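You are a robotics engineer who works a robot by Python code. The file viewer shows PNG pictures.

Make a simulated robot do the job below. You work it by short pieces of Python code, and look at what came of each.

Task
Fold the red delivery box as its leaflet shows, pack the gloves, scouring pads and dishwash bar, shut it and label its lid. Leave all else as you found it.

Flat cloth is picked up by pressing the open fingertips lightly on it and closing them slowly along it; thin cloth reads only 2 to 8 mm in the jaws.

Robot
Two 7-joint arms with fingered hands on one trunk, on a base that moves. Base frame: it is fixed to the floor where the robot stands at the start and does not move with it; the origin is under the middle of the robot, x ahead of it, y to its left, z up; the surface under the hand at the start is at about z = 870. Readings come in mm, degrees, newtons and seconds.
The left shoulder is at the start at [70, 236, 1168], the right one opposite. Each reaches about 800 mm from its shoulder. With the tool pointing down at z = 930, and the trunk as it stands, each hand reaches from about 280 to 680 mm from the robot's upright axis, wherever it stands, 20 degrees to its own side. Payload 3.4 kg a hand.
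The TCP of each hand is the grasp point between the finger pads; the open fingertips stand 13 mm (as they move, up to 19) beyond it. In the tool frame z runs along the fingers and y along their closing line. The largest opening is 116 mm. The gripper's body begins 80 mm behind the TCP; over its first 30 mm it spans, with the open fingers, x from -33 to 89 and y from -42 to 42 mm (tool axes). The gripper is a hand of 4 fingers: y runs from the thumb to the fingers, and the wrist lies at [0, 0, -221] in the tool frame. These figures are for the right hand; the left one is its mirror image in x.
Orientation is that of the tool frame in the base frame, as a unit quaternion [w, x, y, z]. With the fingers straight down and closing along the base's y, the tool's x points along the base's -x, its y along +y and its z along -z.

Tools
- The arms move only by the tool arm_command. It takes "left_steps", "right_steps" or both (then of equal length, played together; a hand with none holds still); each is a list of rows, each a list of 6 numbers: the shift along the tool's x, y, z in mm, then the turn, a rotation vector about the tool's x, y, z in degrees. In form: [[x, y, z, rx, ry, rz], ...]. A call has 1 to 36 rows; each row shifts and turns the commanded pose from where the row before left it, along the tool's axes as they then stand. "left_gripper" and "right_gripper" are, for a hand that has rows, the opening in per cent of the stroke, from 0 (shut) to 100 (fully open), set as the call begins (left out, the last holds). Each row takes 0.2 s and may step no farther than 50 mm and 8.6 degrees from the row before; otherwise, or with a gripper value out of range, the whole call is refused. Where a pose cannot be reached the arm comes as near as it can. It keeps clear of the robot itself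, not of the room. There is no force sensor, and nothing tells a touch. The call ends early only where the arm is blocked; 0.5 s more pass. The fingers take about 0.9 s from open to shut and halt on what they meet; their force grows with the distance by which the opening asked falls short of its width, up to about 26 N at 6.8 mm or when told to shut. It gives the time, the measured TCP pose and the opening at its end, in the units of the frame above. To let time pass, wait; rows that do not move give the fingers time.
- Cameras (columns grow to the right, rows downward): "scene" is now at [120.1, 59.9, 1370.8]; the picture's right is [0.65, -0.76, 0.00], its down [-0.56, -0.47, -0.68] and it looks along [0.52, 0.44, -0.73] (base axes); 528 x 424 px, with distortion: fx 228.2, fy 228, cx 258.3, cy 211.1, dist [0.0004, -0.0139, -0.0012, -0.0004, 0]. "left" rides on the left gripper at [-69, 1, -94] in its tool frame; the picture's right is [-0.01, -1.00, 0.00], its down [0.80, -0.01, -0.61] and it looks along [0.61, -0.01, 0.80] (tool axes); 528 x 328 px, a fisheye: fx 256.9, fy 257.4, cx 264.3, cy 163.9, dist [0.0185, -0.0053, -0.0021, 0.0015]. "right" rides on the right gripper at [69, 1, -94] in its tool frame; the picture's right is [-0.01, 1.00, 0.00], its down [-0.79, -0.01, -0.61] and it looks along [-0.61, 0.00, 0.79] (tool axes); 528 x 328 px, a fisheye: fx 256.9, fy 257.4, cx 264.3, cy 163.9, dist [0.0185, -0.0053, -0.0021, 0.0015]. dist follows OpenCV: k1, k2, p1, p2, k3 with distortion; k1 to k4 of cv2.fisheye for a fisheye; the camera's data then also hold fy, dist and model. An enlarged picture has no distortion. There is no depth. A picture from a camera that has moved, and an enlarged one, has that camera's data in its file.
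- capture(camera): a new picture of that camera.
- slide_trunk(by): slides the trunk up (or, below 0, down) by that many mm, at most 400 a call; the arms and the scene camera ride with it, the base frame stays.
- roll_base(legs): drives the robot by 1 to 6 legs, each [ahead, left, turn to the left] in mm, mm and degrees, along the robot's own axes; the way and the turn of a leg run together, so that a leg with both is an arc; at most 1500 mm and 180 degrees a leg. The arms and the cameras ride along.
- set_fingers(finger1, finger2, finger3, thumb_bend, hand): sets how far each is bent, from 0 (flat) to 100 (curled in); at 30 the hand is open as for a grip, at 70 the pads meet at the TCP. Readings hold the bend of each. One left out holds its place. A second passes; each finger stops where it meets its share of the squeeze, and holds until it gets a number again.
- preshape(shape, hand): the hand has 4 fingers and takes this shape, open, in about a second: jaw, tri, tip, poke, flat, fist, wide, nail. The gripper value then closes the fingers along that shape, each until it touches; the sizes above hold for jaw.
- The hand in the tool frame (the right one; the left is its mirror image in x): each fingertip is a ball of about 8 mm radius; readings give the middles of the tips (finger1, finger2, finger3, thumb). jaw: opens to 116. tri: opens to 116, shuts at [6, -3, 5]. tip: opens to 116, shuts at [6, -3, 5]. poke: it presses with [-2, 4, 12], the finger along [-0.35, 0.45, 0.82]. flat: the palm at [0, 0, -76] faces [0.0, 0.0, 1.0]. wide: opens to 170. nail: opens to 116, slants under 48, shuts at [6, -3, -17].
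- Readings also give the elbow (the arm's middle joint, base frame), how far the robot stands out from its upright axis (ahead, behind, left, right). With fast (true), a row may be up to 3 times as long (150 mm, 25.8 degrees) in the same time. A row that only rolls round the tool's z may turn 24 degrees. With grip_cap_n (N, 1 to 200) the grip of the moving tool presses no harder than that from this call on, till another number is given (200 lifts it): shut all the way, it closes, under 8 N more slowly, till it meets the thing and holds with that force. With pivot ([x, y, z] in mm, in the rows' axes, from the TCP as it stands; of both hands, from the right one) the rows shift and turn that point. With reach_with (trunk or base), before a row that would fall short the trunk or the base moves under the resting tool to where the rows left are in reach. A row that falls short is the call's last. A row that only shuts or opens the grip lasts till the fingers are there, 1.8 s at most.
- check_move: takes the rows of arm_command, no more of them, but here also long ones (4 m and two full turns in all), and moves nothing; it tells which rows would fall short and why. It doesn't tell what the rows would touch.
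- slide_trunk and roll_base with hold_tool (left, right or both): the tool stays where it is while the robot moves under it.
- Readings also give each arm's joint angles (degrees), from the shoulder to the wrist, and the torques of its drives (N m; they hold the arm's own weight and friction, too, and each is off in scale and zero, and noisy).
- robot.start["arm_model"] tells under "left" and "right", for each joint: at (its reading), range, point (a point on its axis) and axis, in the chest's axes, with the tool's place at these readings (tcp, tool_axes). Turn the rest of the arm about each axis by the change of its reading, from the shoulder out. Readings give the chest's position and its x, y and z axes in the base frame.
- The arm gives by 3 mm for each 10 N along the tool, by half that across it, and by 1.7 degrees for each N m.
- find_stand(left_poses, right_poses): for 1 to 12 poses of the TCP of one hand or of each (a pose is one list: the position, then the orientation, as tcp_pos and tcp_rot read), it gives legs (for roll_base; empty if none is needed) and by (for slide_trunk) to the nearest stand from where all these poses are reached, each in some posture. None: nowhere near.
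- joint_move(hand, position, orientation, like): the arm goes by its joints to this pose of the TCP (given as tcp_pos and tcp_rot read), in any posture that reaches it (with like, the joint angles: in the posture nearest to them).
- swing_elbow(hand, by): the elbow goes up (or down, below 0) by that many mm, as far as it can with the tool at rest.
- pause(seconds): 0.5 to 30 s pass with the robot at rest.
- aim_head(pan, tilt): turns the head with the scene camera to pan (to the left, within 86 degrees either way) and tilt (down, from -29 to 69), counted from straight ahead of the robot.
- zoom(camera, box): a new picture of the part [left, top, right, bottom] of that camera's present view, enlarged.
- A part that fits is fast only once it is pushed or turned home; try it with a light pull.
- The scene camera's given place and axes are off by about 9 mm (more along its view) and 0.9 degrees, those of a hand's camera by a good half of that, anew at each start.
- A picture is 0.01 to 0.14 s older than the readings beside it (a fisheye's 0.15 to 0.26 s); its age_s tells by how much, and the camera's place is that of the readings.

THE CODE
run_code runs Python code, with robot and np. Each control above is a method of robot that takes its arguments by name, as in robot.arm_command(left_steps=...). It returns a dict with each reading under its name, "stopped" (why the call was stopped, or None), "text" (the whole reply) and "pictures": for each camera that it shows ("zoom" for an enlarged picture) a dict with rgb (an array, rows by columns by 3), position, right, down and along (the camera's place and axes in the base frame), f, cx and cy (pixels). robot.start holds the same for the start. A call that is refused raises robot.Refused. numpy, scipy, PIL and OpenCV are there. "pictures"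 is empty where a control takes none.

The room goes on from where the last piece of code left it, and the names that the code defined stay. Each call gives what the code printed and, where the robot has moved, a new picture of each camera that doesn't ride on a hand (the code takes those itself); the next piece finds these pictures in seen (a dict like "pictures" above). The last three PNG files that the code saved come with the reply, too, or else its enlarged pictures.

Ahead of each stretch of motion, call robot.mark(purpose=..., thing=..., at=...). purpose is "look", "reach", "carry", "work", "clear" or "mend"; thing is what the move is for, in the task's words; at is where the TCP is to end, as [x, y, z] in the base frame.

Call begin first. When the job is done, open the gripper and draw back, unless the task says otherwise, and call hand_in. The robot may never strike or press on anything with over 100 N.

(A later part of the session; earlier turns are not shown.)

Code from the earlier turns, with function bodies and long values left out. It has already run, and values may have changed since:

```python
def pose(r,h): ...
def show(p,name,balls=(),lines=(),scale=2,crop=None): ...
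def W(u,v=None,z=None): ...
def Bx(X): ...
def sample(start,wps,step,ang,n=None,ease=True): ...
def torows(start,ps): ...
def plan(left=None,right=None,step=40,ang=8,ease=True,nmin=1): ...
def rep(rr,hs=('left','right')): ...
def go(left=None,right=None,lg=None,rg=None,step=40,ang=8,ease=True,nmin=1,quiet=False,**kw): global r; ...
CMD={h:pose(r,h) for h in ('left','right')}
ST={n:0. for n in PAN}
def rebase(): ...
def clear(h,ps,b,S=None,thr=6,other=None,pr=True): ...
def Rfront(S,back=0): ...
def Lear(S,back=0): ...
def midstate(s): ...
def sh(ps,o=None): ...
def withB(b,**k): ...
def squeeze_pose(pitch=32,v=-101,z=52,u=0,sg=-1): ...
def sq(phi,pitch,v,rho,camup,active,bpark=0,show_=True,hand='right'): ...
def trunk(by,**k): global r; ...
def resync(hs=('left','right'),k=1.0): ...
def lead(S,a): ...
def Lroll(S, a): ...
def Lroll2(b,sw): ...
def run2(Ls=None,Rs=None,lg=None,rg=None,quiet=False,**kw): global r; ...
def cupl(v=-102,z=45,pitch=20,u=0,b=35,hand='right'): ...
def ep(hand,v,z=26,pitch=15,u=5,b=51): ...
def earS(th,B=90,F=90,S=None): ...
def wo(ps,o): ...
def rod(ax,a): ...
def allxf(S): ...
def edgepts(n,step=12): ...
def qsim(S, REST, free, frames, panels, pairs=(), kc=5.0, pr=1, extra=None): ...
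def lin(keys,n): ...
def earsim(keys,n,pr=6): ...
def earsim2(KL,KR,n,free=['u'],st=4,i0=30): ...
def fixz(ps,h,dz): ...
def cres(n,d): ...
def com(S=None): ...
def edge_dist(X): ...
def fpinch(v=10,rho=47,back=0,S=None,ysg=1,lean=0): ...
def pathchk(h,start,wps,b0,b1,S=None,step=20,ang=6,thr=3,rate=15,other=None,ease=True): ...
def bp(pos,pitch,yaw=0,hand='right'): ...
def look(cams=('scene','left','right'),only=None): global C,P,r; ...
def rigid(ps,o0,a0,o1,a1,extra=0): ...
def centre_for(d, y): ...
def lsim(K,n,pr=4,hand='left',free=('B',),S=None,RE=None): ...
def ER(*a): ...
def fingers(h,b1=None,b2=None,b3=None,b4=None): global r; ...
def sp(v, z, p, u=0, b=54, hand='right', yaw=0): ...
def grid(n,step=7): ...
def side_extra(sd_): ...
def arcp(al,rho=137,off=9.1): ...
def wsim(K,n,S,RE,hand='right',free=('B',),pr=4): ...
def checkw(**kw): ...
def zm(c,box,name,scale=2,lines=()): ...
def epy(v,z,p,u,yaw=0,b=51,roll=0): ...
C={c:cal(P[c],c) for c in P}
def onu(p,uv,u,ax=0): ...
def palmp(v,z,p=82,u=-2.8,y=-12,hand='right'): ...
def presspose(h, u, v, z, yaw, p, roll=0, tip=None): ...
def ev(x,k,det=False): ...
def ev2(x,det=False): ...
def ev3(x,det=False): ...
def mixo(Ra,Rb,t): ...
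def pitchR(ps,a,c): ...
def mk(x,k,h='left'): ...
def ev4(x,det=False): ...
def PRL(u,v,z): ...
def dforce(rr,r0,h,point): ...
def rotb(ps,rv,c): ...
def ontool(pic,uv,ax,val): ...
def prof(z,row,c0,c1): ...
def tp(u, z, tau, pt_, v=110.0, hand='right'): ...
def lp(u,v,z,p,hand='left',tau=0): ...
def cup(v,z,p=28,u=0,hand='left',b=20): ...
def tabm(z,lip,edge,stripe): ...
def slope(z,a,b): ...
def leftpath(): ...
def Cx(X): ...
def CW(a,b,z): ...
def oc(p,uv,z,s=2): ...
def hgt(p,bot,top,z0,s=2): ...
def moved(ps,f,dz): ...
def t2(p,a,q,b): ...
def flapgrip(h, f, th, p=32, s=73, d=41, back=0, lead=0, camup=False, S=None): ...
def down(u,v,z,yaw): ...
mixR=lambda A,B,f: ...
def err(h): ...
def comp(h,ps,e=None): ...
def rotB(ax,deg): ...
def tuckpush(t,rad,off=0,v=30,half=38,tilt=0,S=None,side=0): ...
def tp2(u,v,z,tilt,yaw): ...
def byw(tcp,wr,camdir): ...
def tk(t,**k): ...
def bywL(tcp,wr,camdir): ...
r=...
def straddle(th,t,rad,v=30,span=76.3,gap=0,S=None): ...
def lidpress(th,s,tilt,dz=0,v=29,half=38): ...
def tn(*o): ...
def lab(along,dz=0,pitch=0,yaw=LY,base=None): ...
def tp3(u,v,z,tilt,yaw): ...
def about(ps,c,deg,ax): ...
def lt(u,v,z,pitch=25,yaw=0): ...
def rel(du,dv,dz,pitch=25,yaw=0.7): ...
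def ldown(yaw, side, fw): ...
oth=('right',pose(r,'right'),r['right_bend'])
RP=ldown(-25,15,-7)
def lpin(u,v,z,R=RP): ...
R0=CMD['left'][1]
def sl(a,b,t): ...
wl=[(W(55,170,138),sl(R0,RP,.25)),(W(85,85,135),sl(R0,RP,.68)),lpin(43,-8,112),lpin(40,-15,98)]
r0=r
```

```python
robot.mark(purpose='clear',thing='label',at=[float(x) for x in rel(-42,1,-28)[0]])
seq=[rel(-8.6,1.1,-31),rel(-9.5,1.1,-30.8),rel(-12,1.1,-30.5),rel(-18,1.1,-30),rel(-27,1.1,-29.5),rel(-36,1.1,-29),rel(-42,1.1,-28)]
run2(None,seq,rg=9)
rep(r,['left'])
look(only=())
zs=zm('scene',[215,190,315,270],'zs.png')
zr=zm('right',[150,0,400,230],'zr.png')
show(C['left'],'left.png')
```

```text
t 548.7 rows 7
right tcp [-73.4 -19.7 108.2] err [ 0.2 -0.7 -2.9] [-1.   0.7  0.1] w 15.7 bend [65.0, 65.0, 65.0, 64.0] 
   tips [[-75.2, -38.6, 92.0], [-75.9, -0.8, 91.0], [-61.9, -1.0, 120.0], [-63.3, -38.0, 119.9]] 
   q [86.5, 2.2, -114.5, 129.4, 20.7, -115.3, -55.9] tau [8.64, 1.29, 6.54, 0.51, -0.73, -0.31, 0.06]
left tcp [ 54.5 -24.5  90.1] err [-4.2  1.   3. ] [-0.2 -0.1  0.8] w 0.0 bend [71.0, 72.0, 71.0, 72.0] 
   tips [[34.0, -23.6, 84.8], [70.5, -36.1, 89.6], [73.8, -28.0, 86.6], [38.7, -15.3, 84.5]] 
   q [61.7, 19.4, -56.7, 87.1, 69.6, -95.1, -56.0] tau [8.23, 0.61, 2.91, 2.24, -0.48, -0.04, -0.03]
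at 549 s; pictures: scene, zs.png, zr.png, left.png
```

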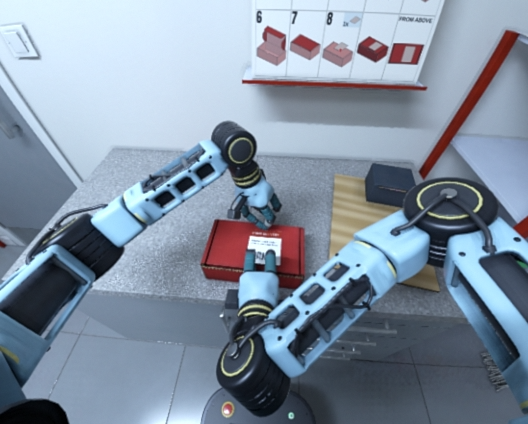

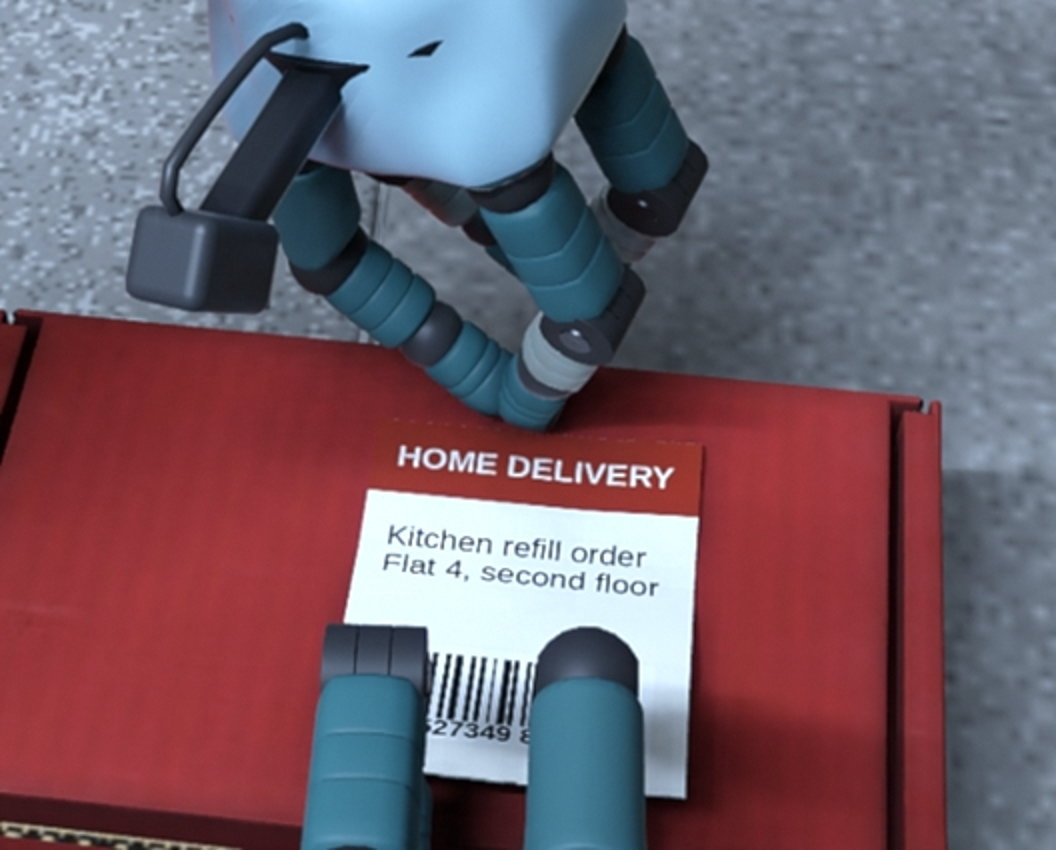

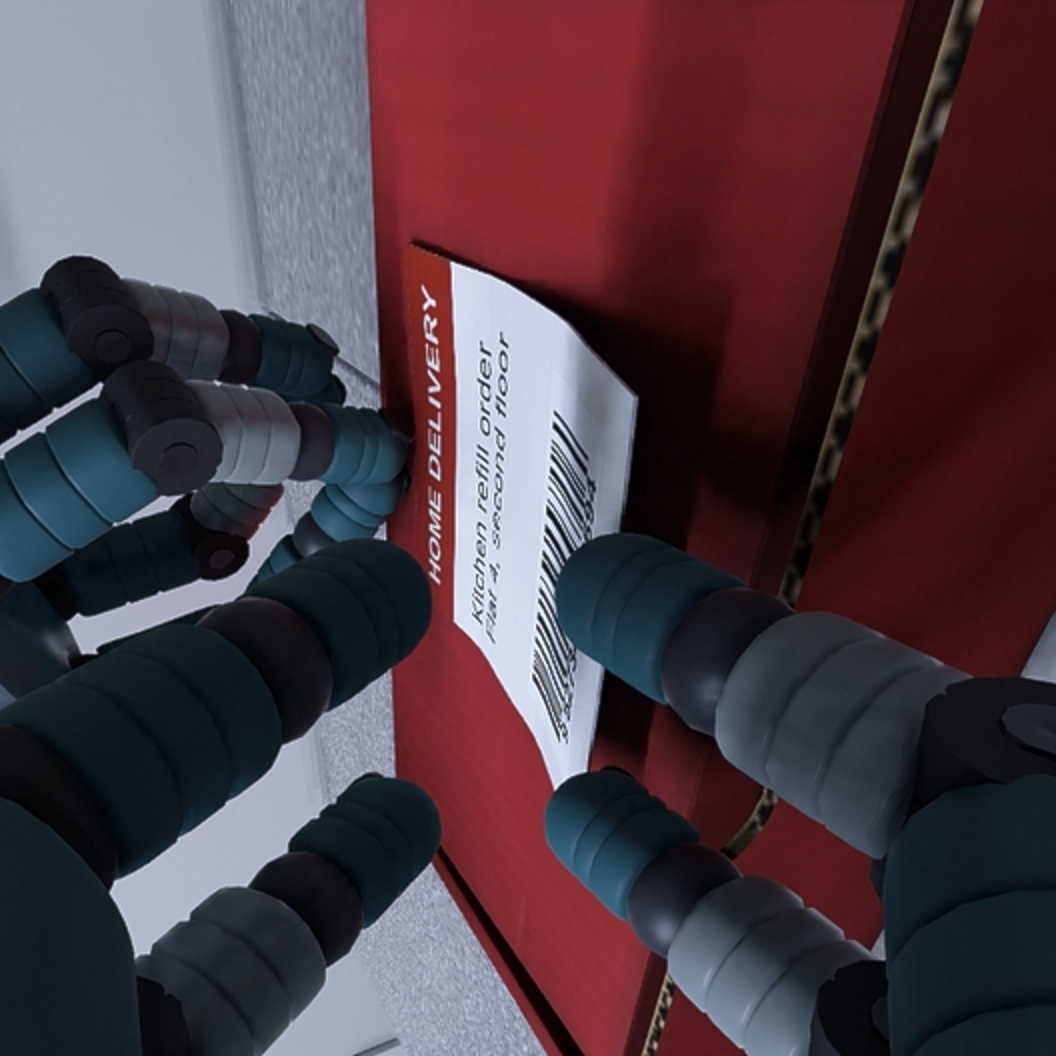

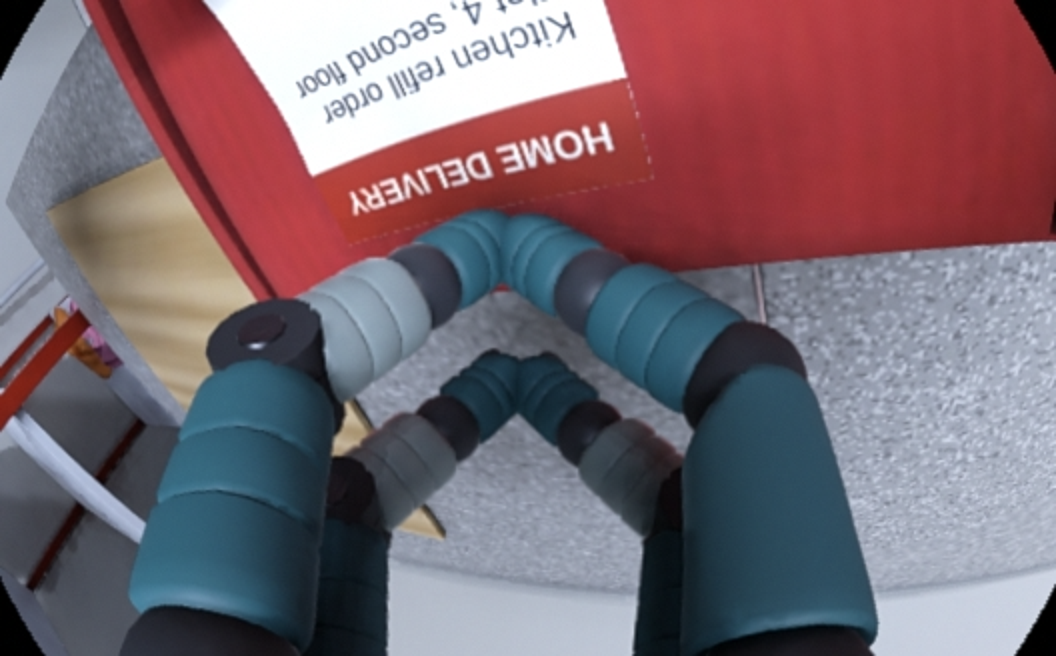

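```python
zs=zm('scene',[195,200,315,296],'zs.png')
show(C['scene'],'scene.png')
show(C['right'],'right.png')
```

```text
at 549 s; pictures: zs.png, scene.png, right.png
```

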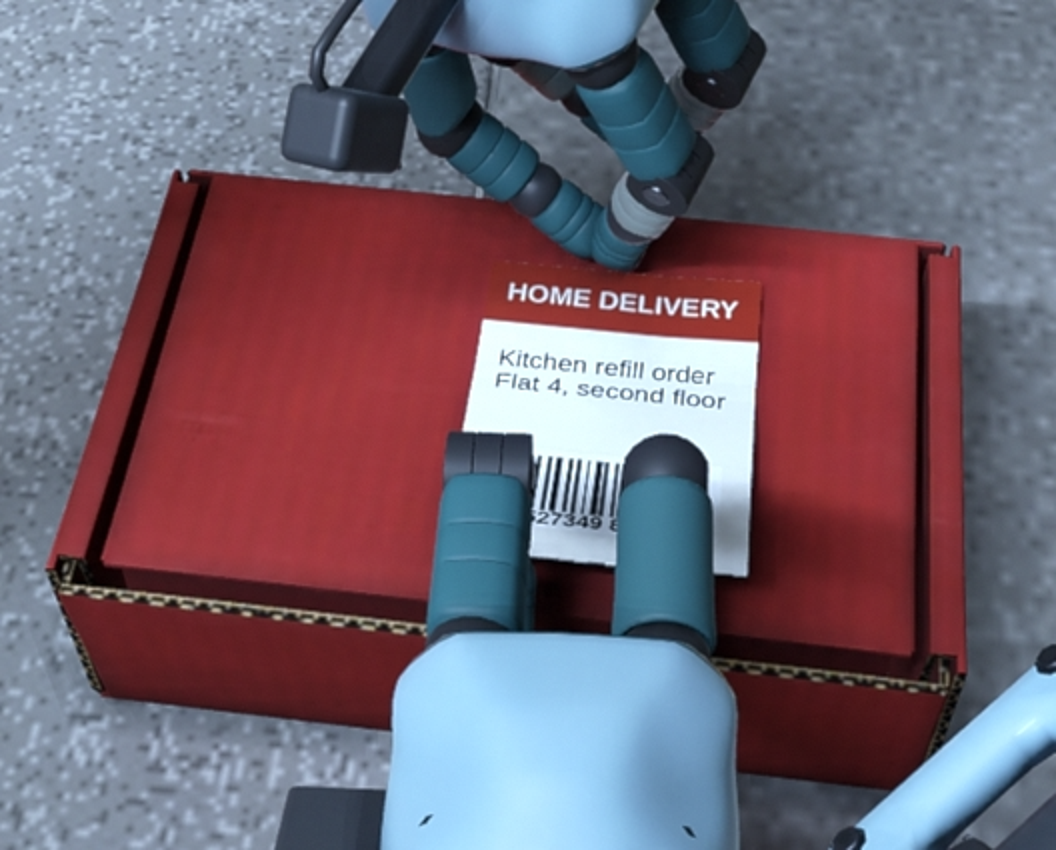

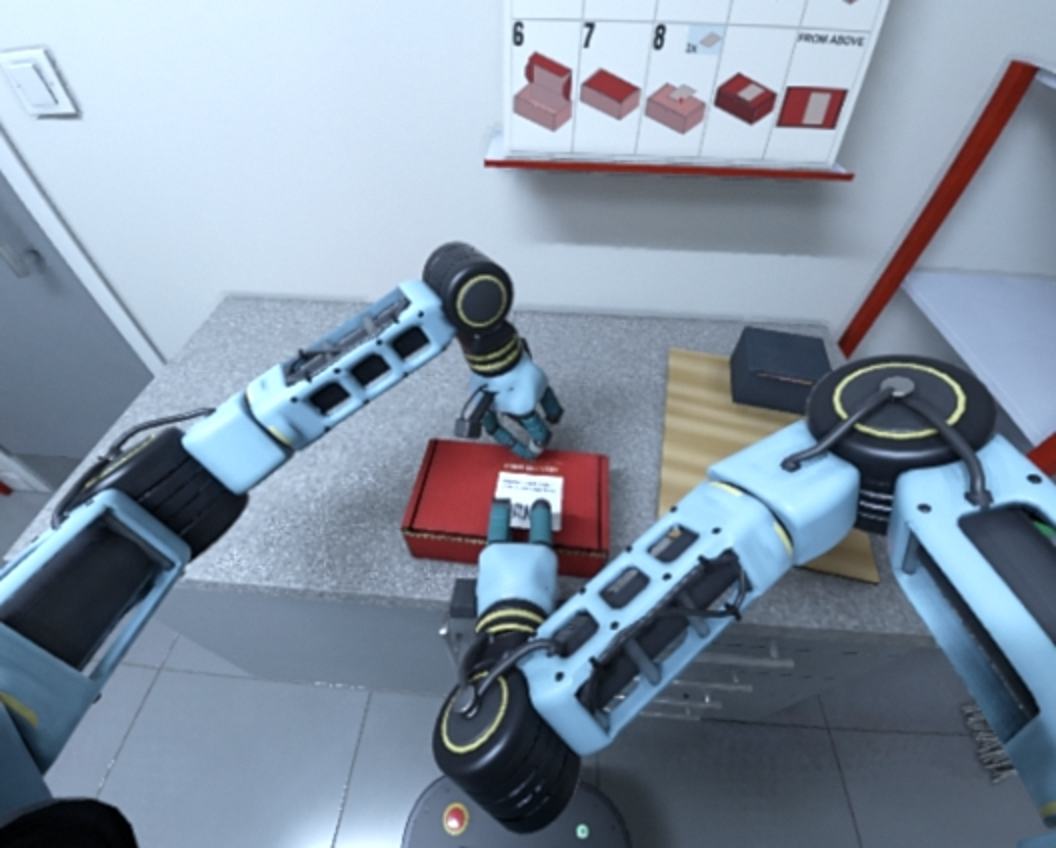

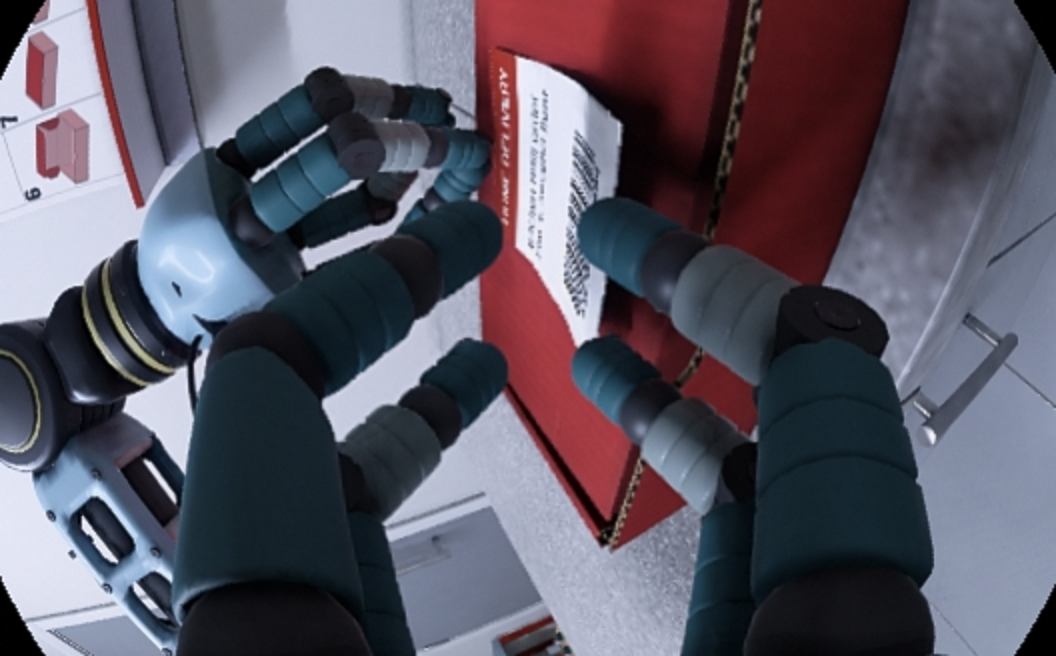

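```python
pts=dict(lidBL=(210,172),lidBR=(919,241),lidFL=(104,563),lidFR=(916,655),labFL=(491,262),labFR=(762,282),hdL=(481,319),hdR=(758,342))
X={k:onu(zs,v,75,2) for k,v in pts.items()}
for k in X: print(k,X[k].round(1))
print('near right',t2(zs,(748,577),zr,(637,397)))
print('far right',t2(zs,(762,282),zr,(411,241)))
print('bottom',onu(zs,(104,695),0,2).round(1))
d=X['lidBL']-X['lidBR']; print('yaw',np.degrees(np.arctan2(-d[0],d[1])),'centre',np.mean([X[k] for k in ('lidBL','lidBR','lidFL','lidFR')],0))
print(r['text'][:1500])
```

```text
lidBL [58.6 96.8 75. ]
lidBR [  47.1 -109.3   75. ]
lidFL [-68.5 101.   75. ]
lidFR [ -79.9 -101.7   75. ]
labFL [31.6 11.9 75. ]
labFR [ 29.7 -64.5  75. ]
hdL [11.9 13.  75. ]
hdR [  9.4 -63.4  75. ]
near right (array([-68.6, -59.2,  87.1]), 1.5)
far right (array([ 30.7, -64.5,  73.6]), 0.3)
bottom [-70.  113.2   0. ]
yaw -3.1875033204777563 centre [-10.6482525  -3.2904192  75.       ]
clock: 548.7
left_tcp_pos: [473.0, 129.7, 961.1]
left_tcp_rot: [0.139, 0.981, -0.13, 0.043]
left_width: 0.0
left_shape: wide
left_bend: [71.0, 72.0, 71.0, 72.0]
left_fingertips: [[-19.8, 6.0, 4.7], [19.0, 3.8, 4.0], [18.6, -5.4, 4.5], [-18.7, -3.3, 2.6]]
left_joint angles: [61.7, 19.4, -56.7, 87.1, 69.6, -95.1, -56.0]
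left_joint torques: [8.23, 0.61, 2.91, 2.24, -0.48, -0.04, -0.03]
left_elbow: [243.9, 389.2, 1086.1]
right_tcp_pos: [345.7, 116.2, 979.2]
right_tcp_rot: [-0.4, 0.647, -0.546, 0.351]
right_width: 15.7
right_shape: wide
right_bend: [65.0, 65.0, 65.0, 64.0]
right_fingertips: [[18.6, 15.8, 5.3], [-19.2, 16.2, 5.3], [-18.3, -16.0, 5.3], [18.7, -14.5, 3.9]]
right_joint angles: [86.5, 2.2, -114.5, 129.4, 20.7, -115.3, -55.9]
right_joint torques: [8.64, 1.29, 6.54, 0.51, -0.73, -0.31, 0.06]
right_elbow: [342.9, -127.9, 1171.1]
right joints allow a turn about the tool's z of: [230.0, -140.0]
trunk travel left (down, up): [-704.0, 236.0]
robot x, y, heading: [-24.6, 48.1, 7.3]
stands out: [552.0, 263.0, 379.0, 300.0]
chest position: [-24.0, 48.6, 1199.1]
chest axes: [[0.9917, 0.1283, -0.0018], [-0.1283, 0.9917, -0.0003], [0.0017, 0.0005, 1.0]]
head pan, tilt: [5.0, 47.9]
at 549 s; pictures: none, as the robot has not moved
```

```python
ST.update(u=-12.7,v=-3.3,yaw=-3.1); rebase()
for k,v in pts.items(): print(k,onu(zs,v,75,2).round(1))
rep(r)
RD=ldown(1.5,0,-2)
def dab(u,z,v=-21.5,R=RD): return (W(u,v,z)-R@np.array([0,0,5]),R)
print(Bx(CMD['left'][0]),Bx(CMD['right'][0]))
wr=[lt(-62,-45,128,27,3),lt(-25,-135,160,36,3),lt(25,-215,175,45,3)]
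Pr=plan(None,wr,35,8,True,1)['right']; print(len(Pr))
c=robot.check_move(right_steps=torows(CMD['right'],Pr)); print(c['text'])
pathchk('right',CMD['right'],wr,[65]*4,[50]*4,thr=25,other=('left',pose(r,'left'),r['left_bend']))
wl=[(CMD['left'][0]+[0,0,14],sl(CMD['left'][1],RD,.15)),dab(32,102,R=sl(CMD['left'][1],RD,.7)),dab(18,98),dab(18,90)]
Pl=plan(wl,None,12,6,True,1)['left']; print(len(Pl))
c=robot.check_move(left_steps=torows(CMD['left'],Pl+[dab(18,80),dab(-2,80),dab(-22,78)])); print(c['text'])
pathchk('left',CMD['left'],wl,[71]*4,[58]*4,thr=8)
```

```text
box [403.4 141.1] 5.1 counter edge u at v=-230,0,230: [-97.4, -106.6, -115.9]
lidBL [ 65.8 103.8  75. ]
lidBR [  65.5 -102.6   75. ]
lidFL [-61.3 101.1  75. ]
lidFR [ -61.8 -101.9   75. ]
labFL [43.4 17.6 75. ]
labFR [ 45.7 -58.9  75. ]
hdL [23.7 17.6 75. ]
hdR [ 25.3 -58.8  75. ]
left tcp [ 68.3 -17.5  90.1] err [-4.2  0.8  3. ] [-0.2 -0.1  0.8] w 0.0 bend [71.0, 72.0, 71.0, 72.0] 
   tips [[47.8, -17.8, 84.8], [84.9, -28.3, 89.6], [87.7, -20.0, 86.6], [52.0, -9.2, 84.5]] 
   q [61.7, 19.4, -56.7, 87.1, 69.6, -95.1, -56.0] tau [8.23, 0.61, 2.91, 2.24, -0.48, -0.04, -0.03]
right tcp [-59.7 -19.6 108.2] err [ 0.2 -0.7 -2.9] [-1.   0.6  0.1] w 15.7 bend [65.0, 65.0, 65.0, 64.0] 
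   tips [[-60.5, -38.6, 92.0], [-63.3, -0.9, 91.0], [-49.3, -0.4, 120.0], [-48.7, -37.4, 119.9]] 
   q [86.5, 2.2, -114.5, 129.4, 20.7, -115.3, -55.9] tau [8.64, 1.29, 6.54, 0.51, -0.73, -0.31, 0.06]
[ 72.49890658 -18.31296426  87.06552417] [-59.89556126 -18.92213199 111.11309131]
8
right hand would fall short: row 4, 5, 6, 7, 8 (row 4: joint 4 at its end (1 is at the shoulder); short by 32.0 mm and 3.0 degrees; another posture of the arm reaches the last pose; with reach_with the robot looks for a place from which the rows are in reach)
right fingertips at the last pose, as now bent (base frame): [[440.0, -90.0, 1035.0], [435.0, -53.0, 1034.0], [458.0, -49.0, 1057.0], [462.0, -87.0, 1057.0]]
right 14 rows {'tip1/F': (-3.5, 1.0), 'fin1/F': (1.6, 1.0), 'tip2/F': (0.8, 1.0), 'fin2/F': (5.2, 1.0), 'tip1/lid': (3.9, 1.0), 'fin1/lid': (10.0, 0.5), 'tip2/lid': (6.1, 1.0), 'fin2/lid': (11.8, 0.5), 'tip1/tuck': (3.9, 1.0), 'fin1/tuck': (10.0, 0.5), 'tip2/tuck': (6.1, 1.0), 'fin2/tuck': (11.8, 0.5)}
8
every row is in reach
left fingertips at the last pose, as now bent (base frame): [[361.0, 110.0, 947.0], [399.0, 117.0, 950.0], [397.0, 127.0, 950.0], [360.0, 119.0, 949.0]]
left 7 rows {'tip4/B': (-3.5, 0.5), 'fin4/B': (0.2, 0.5), 'tip1/lid': (4.3, 0.5), 'tip4/lid': (-4.7, 0.5), 'fin4/lid': (-0.0, 0.5)}
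at 549 s; pictures: scene
```

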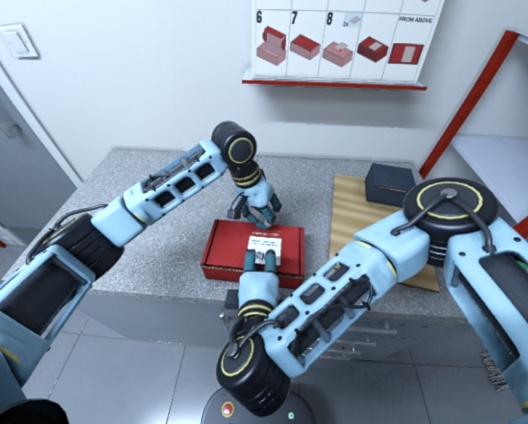

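```python
def rd(u,z,v=-20.5,pitch=91): return lt(u,v,z,pitch,1.5)
wr=[lt(-54,-20,122,33,3),lt(-38,-20.5,130,55,2.5),lt(0,-20.5,118,80,2),rd(14,104),rd(15,97)]
Rl=CMD['left'][1]; Rl2=ldown(-15,20,-25)
wl=[(W(74,-15,112),Rl),(W(80,50,150),sl(Rl,Rl2,.3)),(W(75,200,175),Rl2)]
Pr=sample(CMD['right'],wr,35,7,None,True); Pl=sample(CMD['left'],wl,35,7,None,True); print(Pr,Pl)
n=14
Pr=sample(CMD['right'],wr,35,7,n,True); Pl=sample(CMD['left'],wl,35,7,n-3,True); Pl=Pl+[Pl[-1]]*3
for i,(a,b) in enumerate(zip(Pl,Pr)):
    print(i,Bx(a[0]).round(),Bx(b[0]).round(),clear('right',b,[62 if i>1 else 64]*4,thr=30,other=('left',a,[max(55,71-8*i)]*4),pr=False))
c=robot.check_move(left_steps=torows(CMD['left'],Pl+[Pl[-1]]*4),right_steps=torows(CMD['right'],Pr+[rd(15,80),rd(-5,80),rd(-25,78),rd(-20,200)])); print(c['text'])
print(np.abs(np.array(torows(CMD['right'],Pr))).max(0),np.abs(np.array(torows(CMD['left'],Pl))).max(0))
```

```text
12 9
0 [ 73. -17.  95.] [-60. -19. 113.] {('tip1', 'F'): 15.0, ('fin1', 'F'): 12.8, ('tip2', 'F'): 16.7, ('fin2', 'F'): 15.2, ('tip1', 'lid'): 15.5, ('fin1', 'lid'): 16.1, ('tip2', 'lid'): 15.8, ('fin2', 'lid'): 17.0, ('tip1', 'tuck'): 15.5, ('fin1', 'tuck'): 16.1, ('tip2', 'tuck'): 15.8, ('fin2', 'tuck'): 17.0}
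1 [ 74. -11. 114.] [-59. -20. 120.] {('tip1', 'F'): 21.2, ('fin1', 'F'): 19.8, ('tip2', 'F'): 22.4, ('fin2', 'F'): 21.5, ('tip1', 'lid'): 22.0, ('fin1', 'lid'): 22.8, ('tip2', 'lid'): 22.3, ('fin2', 'lid'): 23.6, ('tip1', 'tuck'): 22.0, ('fin1', 'tuck'): 22.8, ('tip2', 'tuck'): 22.3, ('fin2', 'tuck'): 23.6}
2 [ 77.  13. 128.] [-56. -20. 126.] {('tip1', 'F'): 25.4, ('fin1', 'F'): 25.2, ('tip2', 'F'): 26.4, ('fin2', 'F'): 26.5, ('tip1', 'lid'): 26.5, ('fin1', 'lid'): 28.2, ('tip2', 'lid'): 26.7, ('fin2', 'lid'): 28.7, ('tip1', 'tuck'): 26.5, ('fin1', 'tuck'): 28.2, ('tip2', 'tuck'): 26.7, ('fin2', 'tuck'): 28.7}
3 [ 79.  37. 142.] [-52. -20. 128.] {('tip1', 'F'): 29.2, ('fin1', 'F'): 29.3, ('tip2', 'F'): 29.9, ('tip1', 'lid'): 29.7, ('tip2', 'lid'): 29.8, ('tip1', 'tuck'): 29.7, ('tip2', 'tuck'): 29.8}
4 [ 80.  62. 152.] [-47. -20. 131.] {}
5 [ 79.  89. 156.] [-43. -21. 133.] {}
6 [ 78. 116. 161.] [-35. -21. 132.] {}
7 [ 77. 143. 166.] [-26. -21. 130.] {}
8 [ 76. 171. 170.] [-16. -21. 127.] {}
9 [ 75. 193. 174.] [ -7. -21. 125.] {}
10 [ 75. 200. 175.] [  2. -21. 121.] {}
11 [ 75. 200. 175.] [  9. -21. 113.] {('tip1', 'lid'): 26.3, ('tip2', 'lid'): 26.3, ('tip3', 'lid'): 27.5, ('tip4', 'lid'): 27.5}
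12 [ 75. 200. 175.] [ 14. -20. 108.] {('tip1', 'lid'): 22.1, ('fin1', 'lid'): 28.2, ('tip2', 'lid'): 22.1, ('fin2', 'lid'): 28.2, ('tip3', 'lid'): 20.9, ('fin3', 'lid'): 26.8, ('tip4', 'lid'): 20.9, ('fin4', 'lid'): 26.7}
13 [ 75. 200. 175.] [ 15. -20. 102.] {('tip3', 'B'): 29.4, ('tip4', 'B'): 28.6, ('fin4', 'B'): 29.9, ('tip1', 'lid'): 16.0, ('fin1', 'lid'): 22.0, ('tip2', 'lid'): 16.0, ('fin2', 'lid'): 22.0, ('tip3', 'lid'): 14.8, ('fin3', 'lid'): 20.6, ('tip4', 'lid'): 14.8, ('fin4', 'lid'): 20.6}
every row is in reach
left fingertips at the last pose, as now bent (base frame): [[436.0, 341.0, 1036.0], [471.0, 343.0, 1051.0], [472.0, 353.0, 1048.0], [436.0, 350.0, 1035.0]]
right fingertips at the last pose, as now bent (base frame): [[373.0, 100.0, 1068.0], [368.0, 137.0, 1068.0], [400.0, 141.0, 1067.0], [404.0, 103.0, 1068.0]]
[0.69644628 7.82915068 8.15759325 5.78247394 0.3238406  0.25597251] [ 6.89018068 23.05009167 20.80844774  0.38090981  2.54399194  0.98277818]
at 549 s; pictures: scene
```

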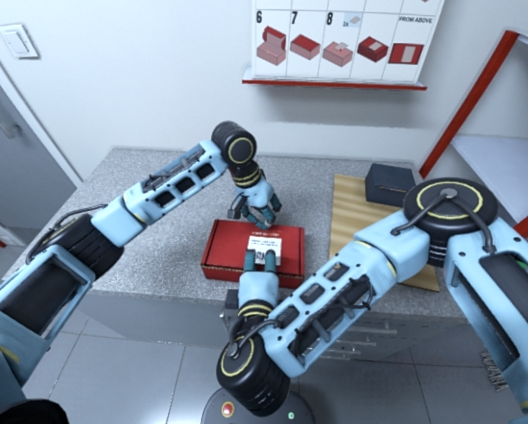

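```python
wr=[lt(-58,-20,122,32,3),lt(-38,-20.5,130,55,2.5),lt(0,-20.5,120,80,2),rd(14,106),rd(15,101)]
wl=[(W(74,-15,112),Rl),(W(80,50,148),sl(Rl,Rl2,.3)),(W(78,150,165),sl(Rl,Rl2,.75))]
n=13
Pr=sample(CMD['right'],wr,35,7,n,True); Pl=sample(CMD['left'],wl,35,7,n-4,True); Pl=Pl+[Pl[-1]]*4
for a,b in zip(Pl,Pr):
    o=clear('right',b,[64]*4,thr=30,other=('left',a,[71]*4),pr=False); o={k:v for k,v in o.items() if k[1]=='otherhand'}
    assert not o, o
robot.mark(purpose='reach',thing='label',at=[float(x) for x in rd(15,84)[0]])
run2(Pl,Pr)
look(only=())
zs=zm('scene',[195,200,315,296],'zs.png')
show(C['left'],'left.png')
show(C['right'],'right.png')
```

```text
t 552.5 rows 13
left tcp [ 71.6 151.6 165. ] err [-6.4  1.6  0. ] [-0.1 -0.4  0.5] w 0.0 bend [71.0, 72.0, 71.0, 71.0] 
   tips [[52.9, 147.3, 156.0], [89.3, 143.7, 169.1], [91.5, 151.9, 165.6], [55.8, 156.4, 155.3]] 
   q [53.0, 50.5, -37.5, 107.1, 80.2, -89.8, -61.3] tau [8.2, 3.5, 5.7, 2.74, 0.06, 0.19, 0.05]
right tcp [ 14.8 -19.9 102.1] err [-0.3  0.6 -3.9] [-1.2  0.3 -0.1] w 15.7 bend [65.0, 65.0, 65.0, 64.0] 
   tips [[-0.7, -38.9, 97.6], [-2.0, -1.2, 96.8], [30.2, -1.3, 96.0], [29.6, -38.3, 98.3]] 
   q [87.6, 12.0, -87.7, 86.2, 88.4, -93.1, -105.0] tau [13.2, 1.36, 8.03, 0.23, -0.07, -0.01, 0.17]
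at 553 s; pictures: scene, zs.png, left.png, right.png
```

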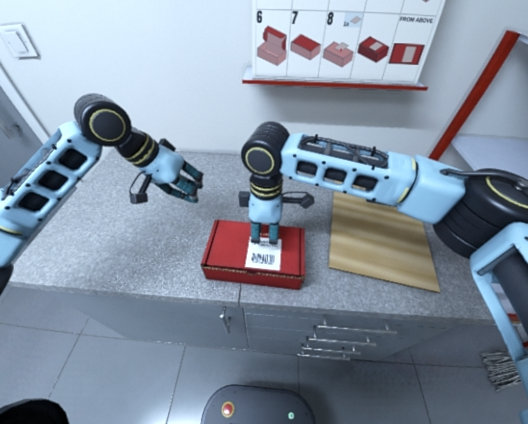

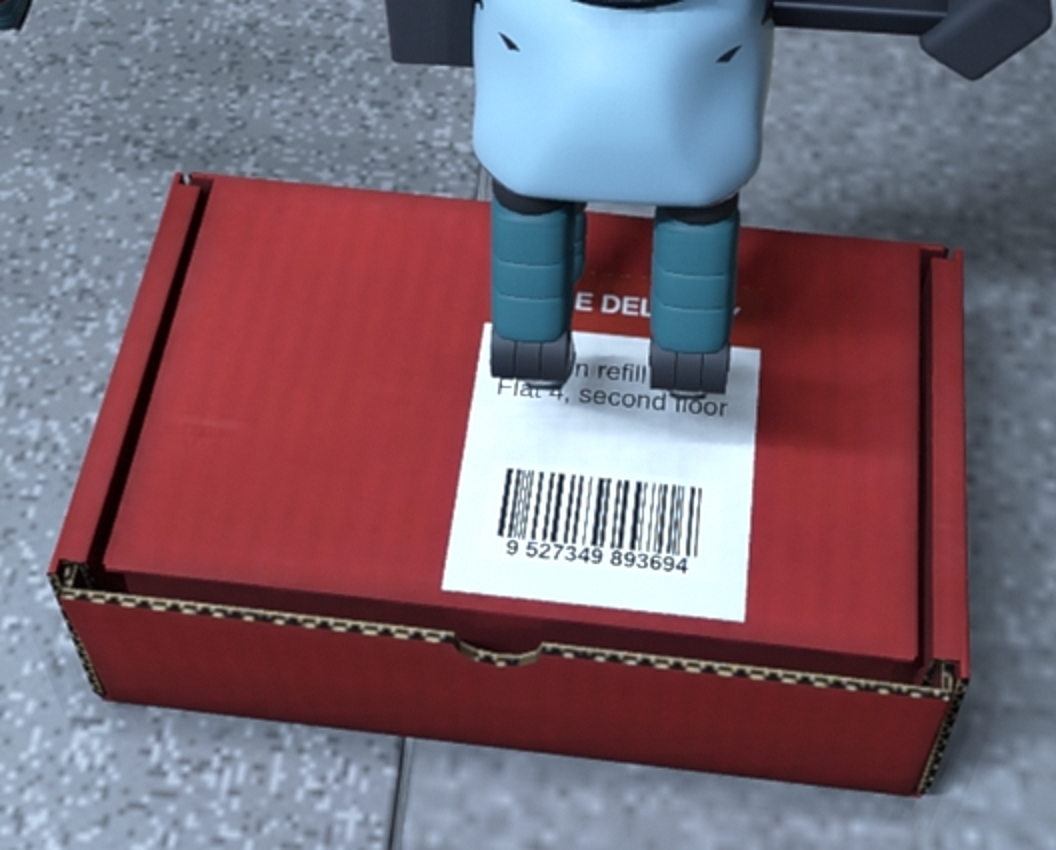

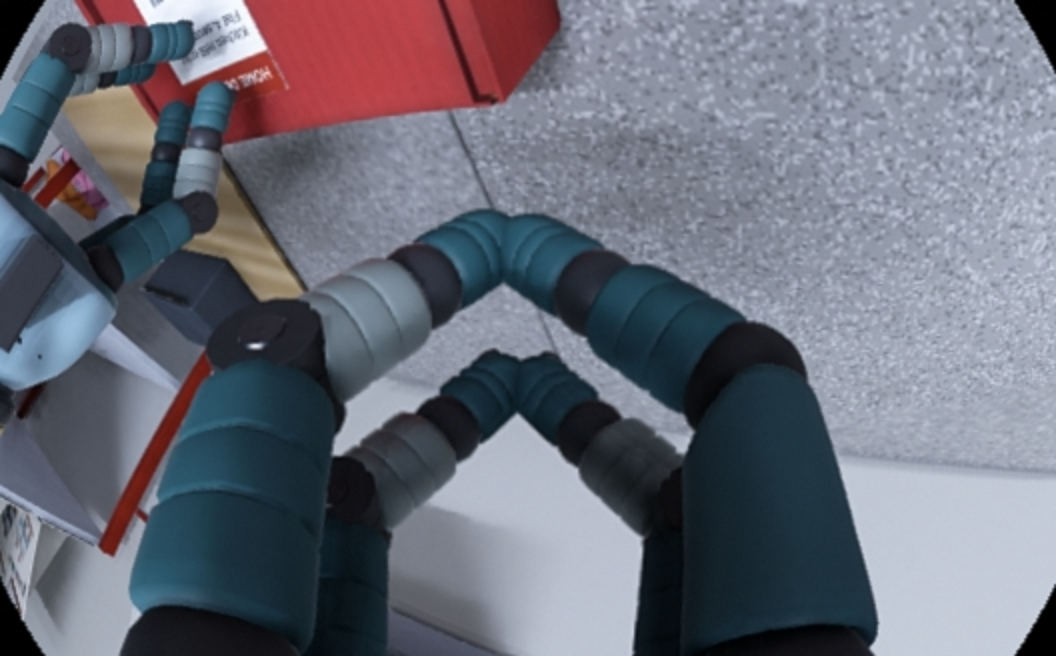

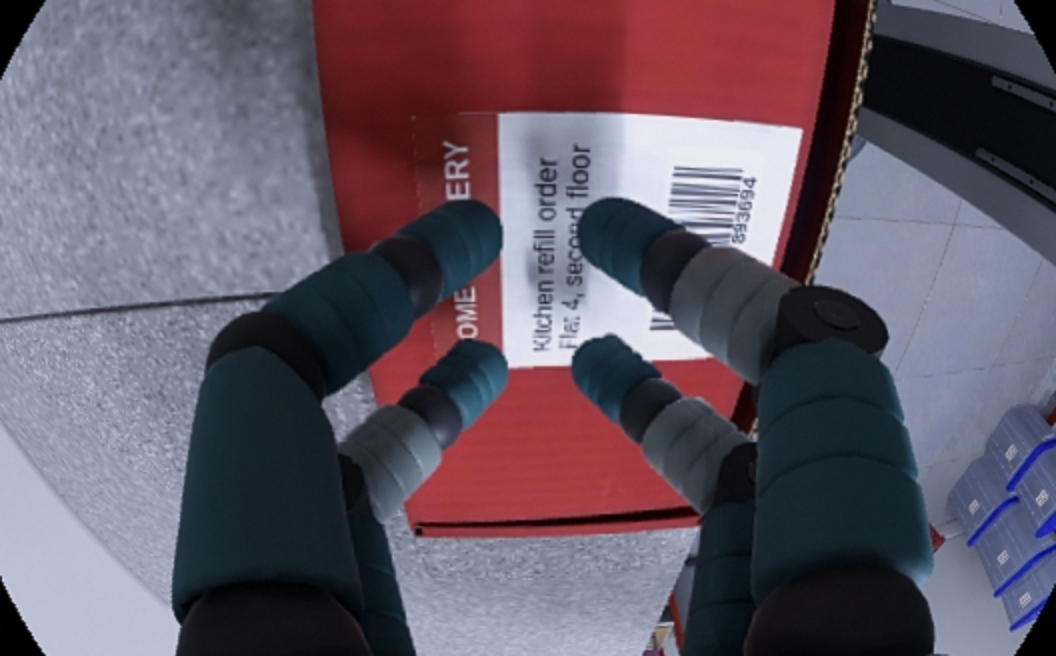

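```python
pts=dict(lidBL=(212,176),lidBR=(921,245),lidFL=(106,568),lidFR=(918,660),nearL=(442,588),nearR=(745,621),hdL=(484,323),hdR=(760,350))
for k,v in pts.items(): print(k,onu(zs,v,75,2).round(1))
print('nearR',t2(zs,(745,621),C['right'],(802,127)))
print('hdR',t2(zs,(760,350),C['right'],(498,112)))
zl=zm('scene',[385,35,428,75],'zlf.png')
```

```text
lidBL [ 65.4 103.7  75. ]
lidBR [  65.3 -102.4   75. ]
lidFL [-61.4 101.1  75. ]
lidFR [ -61.8 -101.6   75. ]
nearL [-56.7  16.5  75. ]
nearR [-56.6 -59.1  75. ]
hdL [23.6 17.4 75. ]
hdR [ 23.9 -58.7  75. ]
nearR (array([-56.1, -59.7,  73.8]), 1.1)
hdR (array([ 22.9, -59. ,  76.2]), 0.8)
at 553 s; pictures: zlf.png
```

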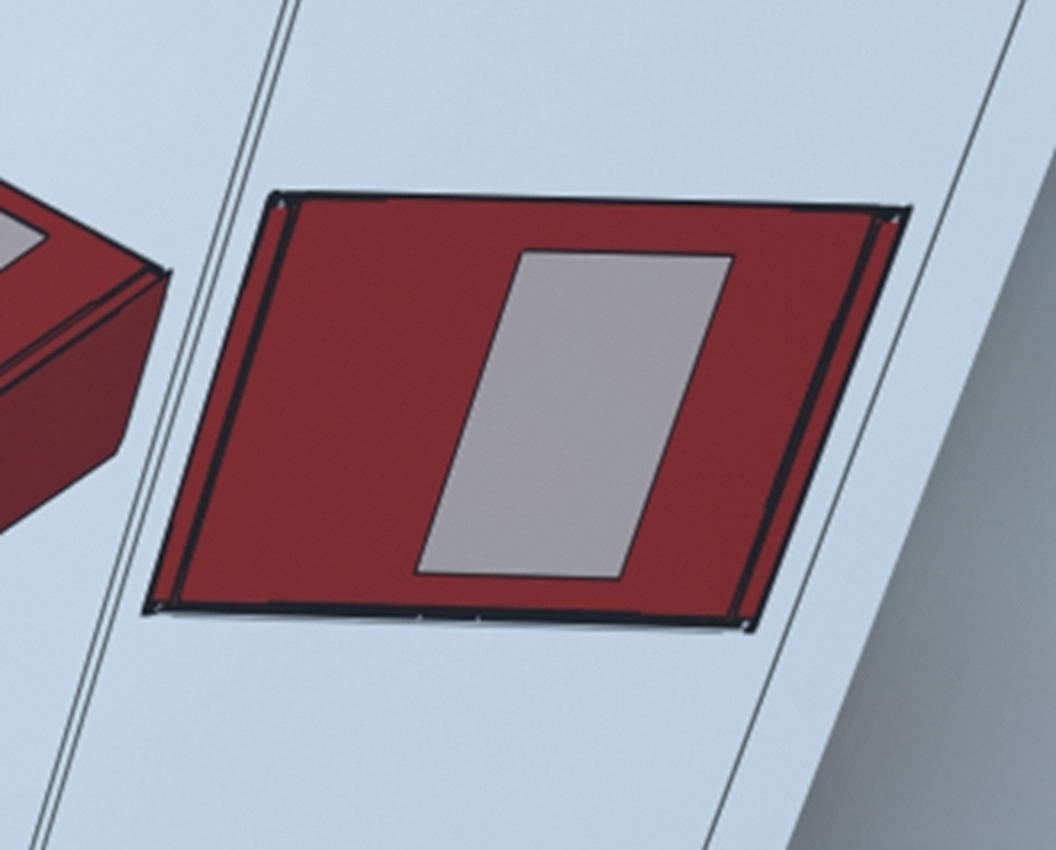

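```python
def rd(u,z,v=-21.5,pitch=91.5): 
    p,R=lt(u,v,z,pitch,0.7); R=rotB([1,0,0],1.2)@R
    return (W(u,v,z)-R@np.array([0,0,5]),R)
robot.mark(purpose='work',thing='label',at=[float(x) for x in rd(14,83)[0]])
r0=r
run2(None,[rd(14.5,97),rd(14,92),rd(14,87),rd(14,83.5)],rg=14)
print(dforce(r,r0,'right',[0,0,5]))
look(only=())
zs=zm('scene',[195,200,315,296],'zs.png')
```

```text
t 553.8 rows 4
right tcp [ 15.2 -21.9  88.5] err [ 1.1 -0.3  0. ] [-1.2  0.4  0.2] w 23.3 bend [62.0, 62.0, 62.0, 62.0] 
   tips [[-4.3, -42.2, 84.4], [-4.7, -2.8, 83.7], [34.6, -2.7, 83.9], [34.3, -40.8, 84.0]] 
   q [85.6, 13.1, -88.1, 86.7, 87.4, -91.0, -105.1] tau [9.04, 0.53, 4.69, 0.6, 0.36, 0.18, 0.16]
[ -1.9   1.3 -10.3]
at 554 s; pictures: scene, left.png, right.png, zs.png
```

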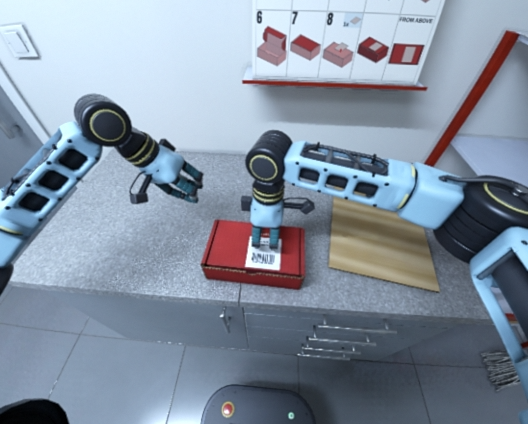

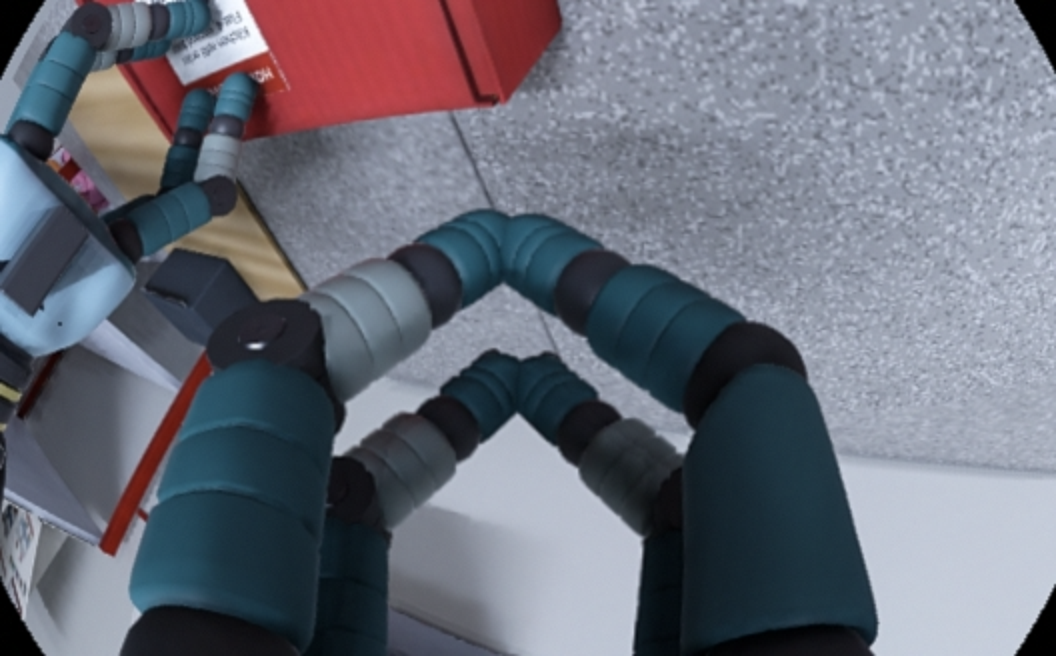

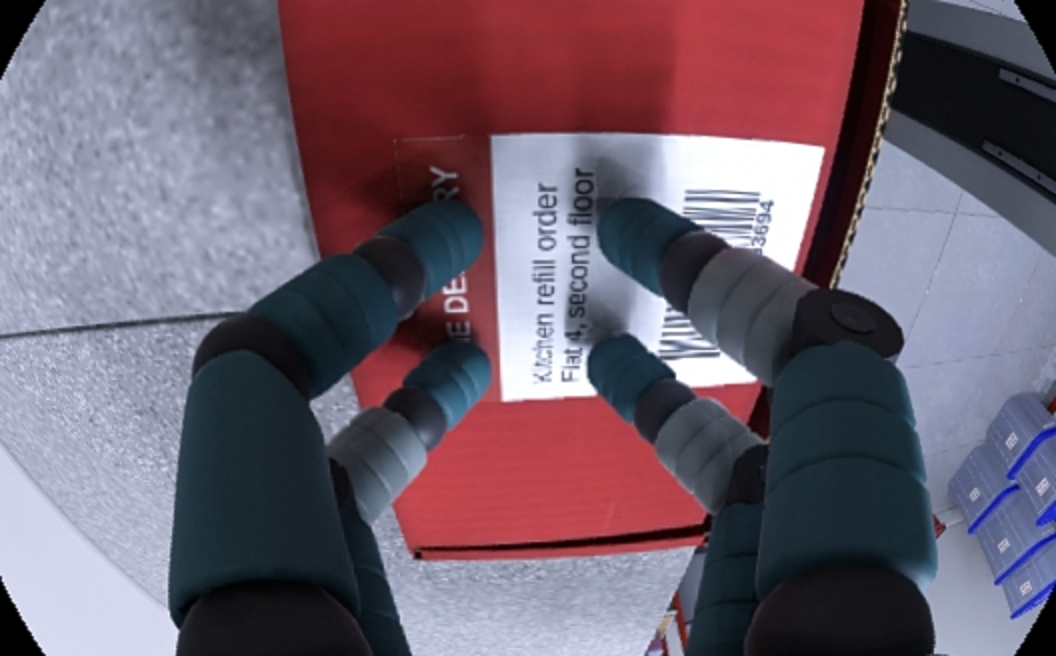

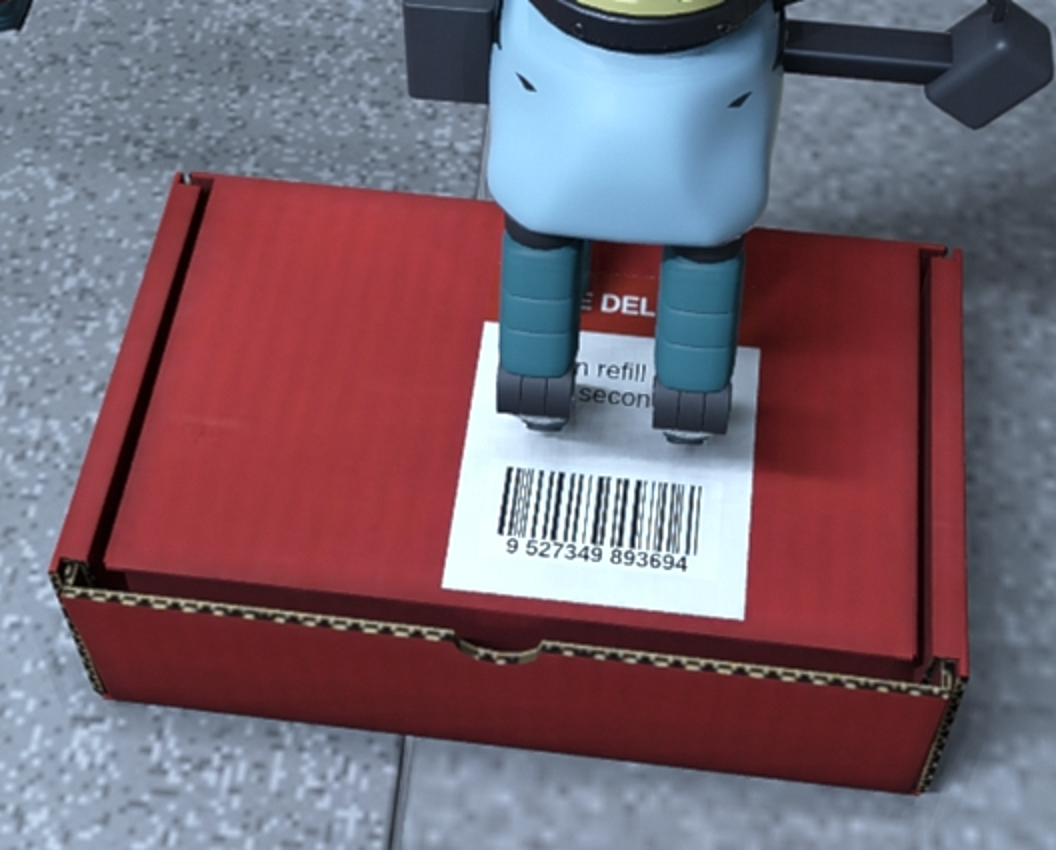

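```python
robot.mark(purpose='work',thing='label',at=[float(x) for x in rd(-27,82)[0]])
for ua,ub,zz in ((14,-7,82.5),(-7,-27,82)):
    run2(None,[rd(ua,91,pitch=90 if ua>0 else 88),rd(ua-5,96,pitch=89 if ua>0 else 88),rd(ub+4,96,pitch=88),rd(ub,91,pitch=88),rd(ub,85.5,pitch=88),rd(ub,zz,pitch=88)])
    print(dforce(r,r0,'right',[0,0,5]))
    if r['stopped']: break
look(only=())
zs=zm('scene',[195,200,315,296],'zs.png')
```

```text
t 555.6 rows 6
right tcp [ -5.3 -21.9  87.4] err [ 1.9 -0.3 -0.1] [-1.1  0.4  0.5] w 22.8 bend [62.0, 62.0, 62.0, 62.0] 
   tips [[-24.4, -42.3, 82.1], [-24.9, -2.9, 81.5], [14.2, -2.6, 84.0], [14.7, -40.9, 82.8]] 
   q [85.6, 15.2, -88.7, 95.4, 84.1, -90.1, -98.6] tau [10.02, 0.84, 5.33, -0.28, 0.22, -0.2, 0.16]
[-1.  -0.6 -7.8]
t 557.2 rows 6
right tcp [-27.  -22.   85.5] err [ 0.2 -0.3 -1.5] [-1.   0.5  0.3] w 24.7 bend [62.0, 62.0, 62.0, 61.0] 
   tips [[-46.2, -42.3, 80.2], [-46.4, -3.6, 80.0], [-7.4, -2.7, 82.1], [-6.9, -40.8, 82.0]] 
   q [87.2, 16.2, -89.9, 100.2, 85.7, -89.5, -94.7] tau [9.54, 0.42, 6.04, -0.23, 0.07, 0.21, 0.11]
[-0.3  1.2 -8.1]
at 557 s; pictures: scene, left.png, right.png, zs.png
```

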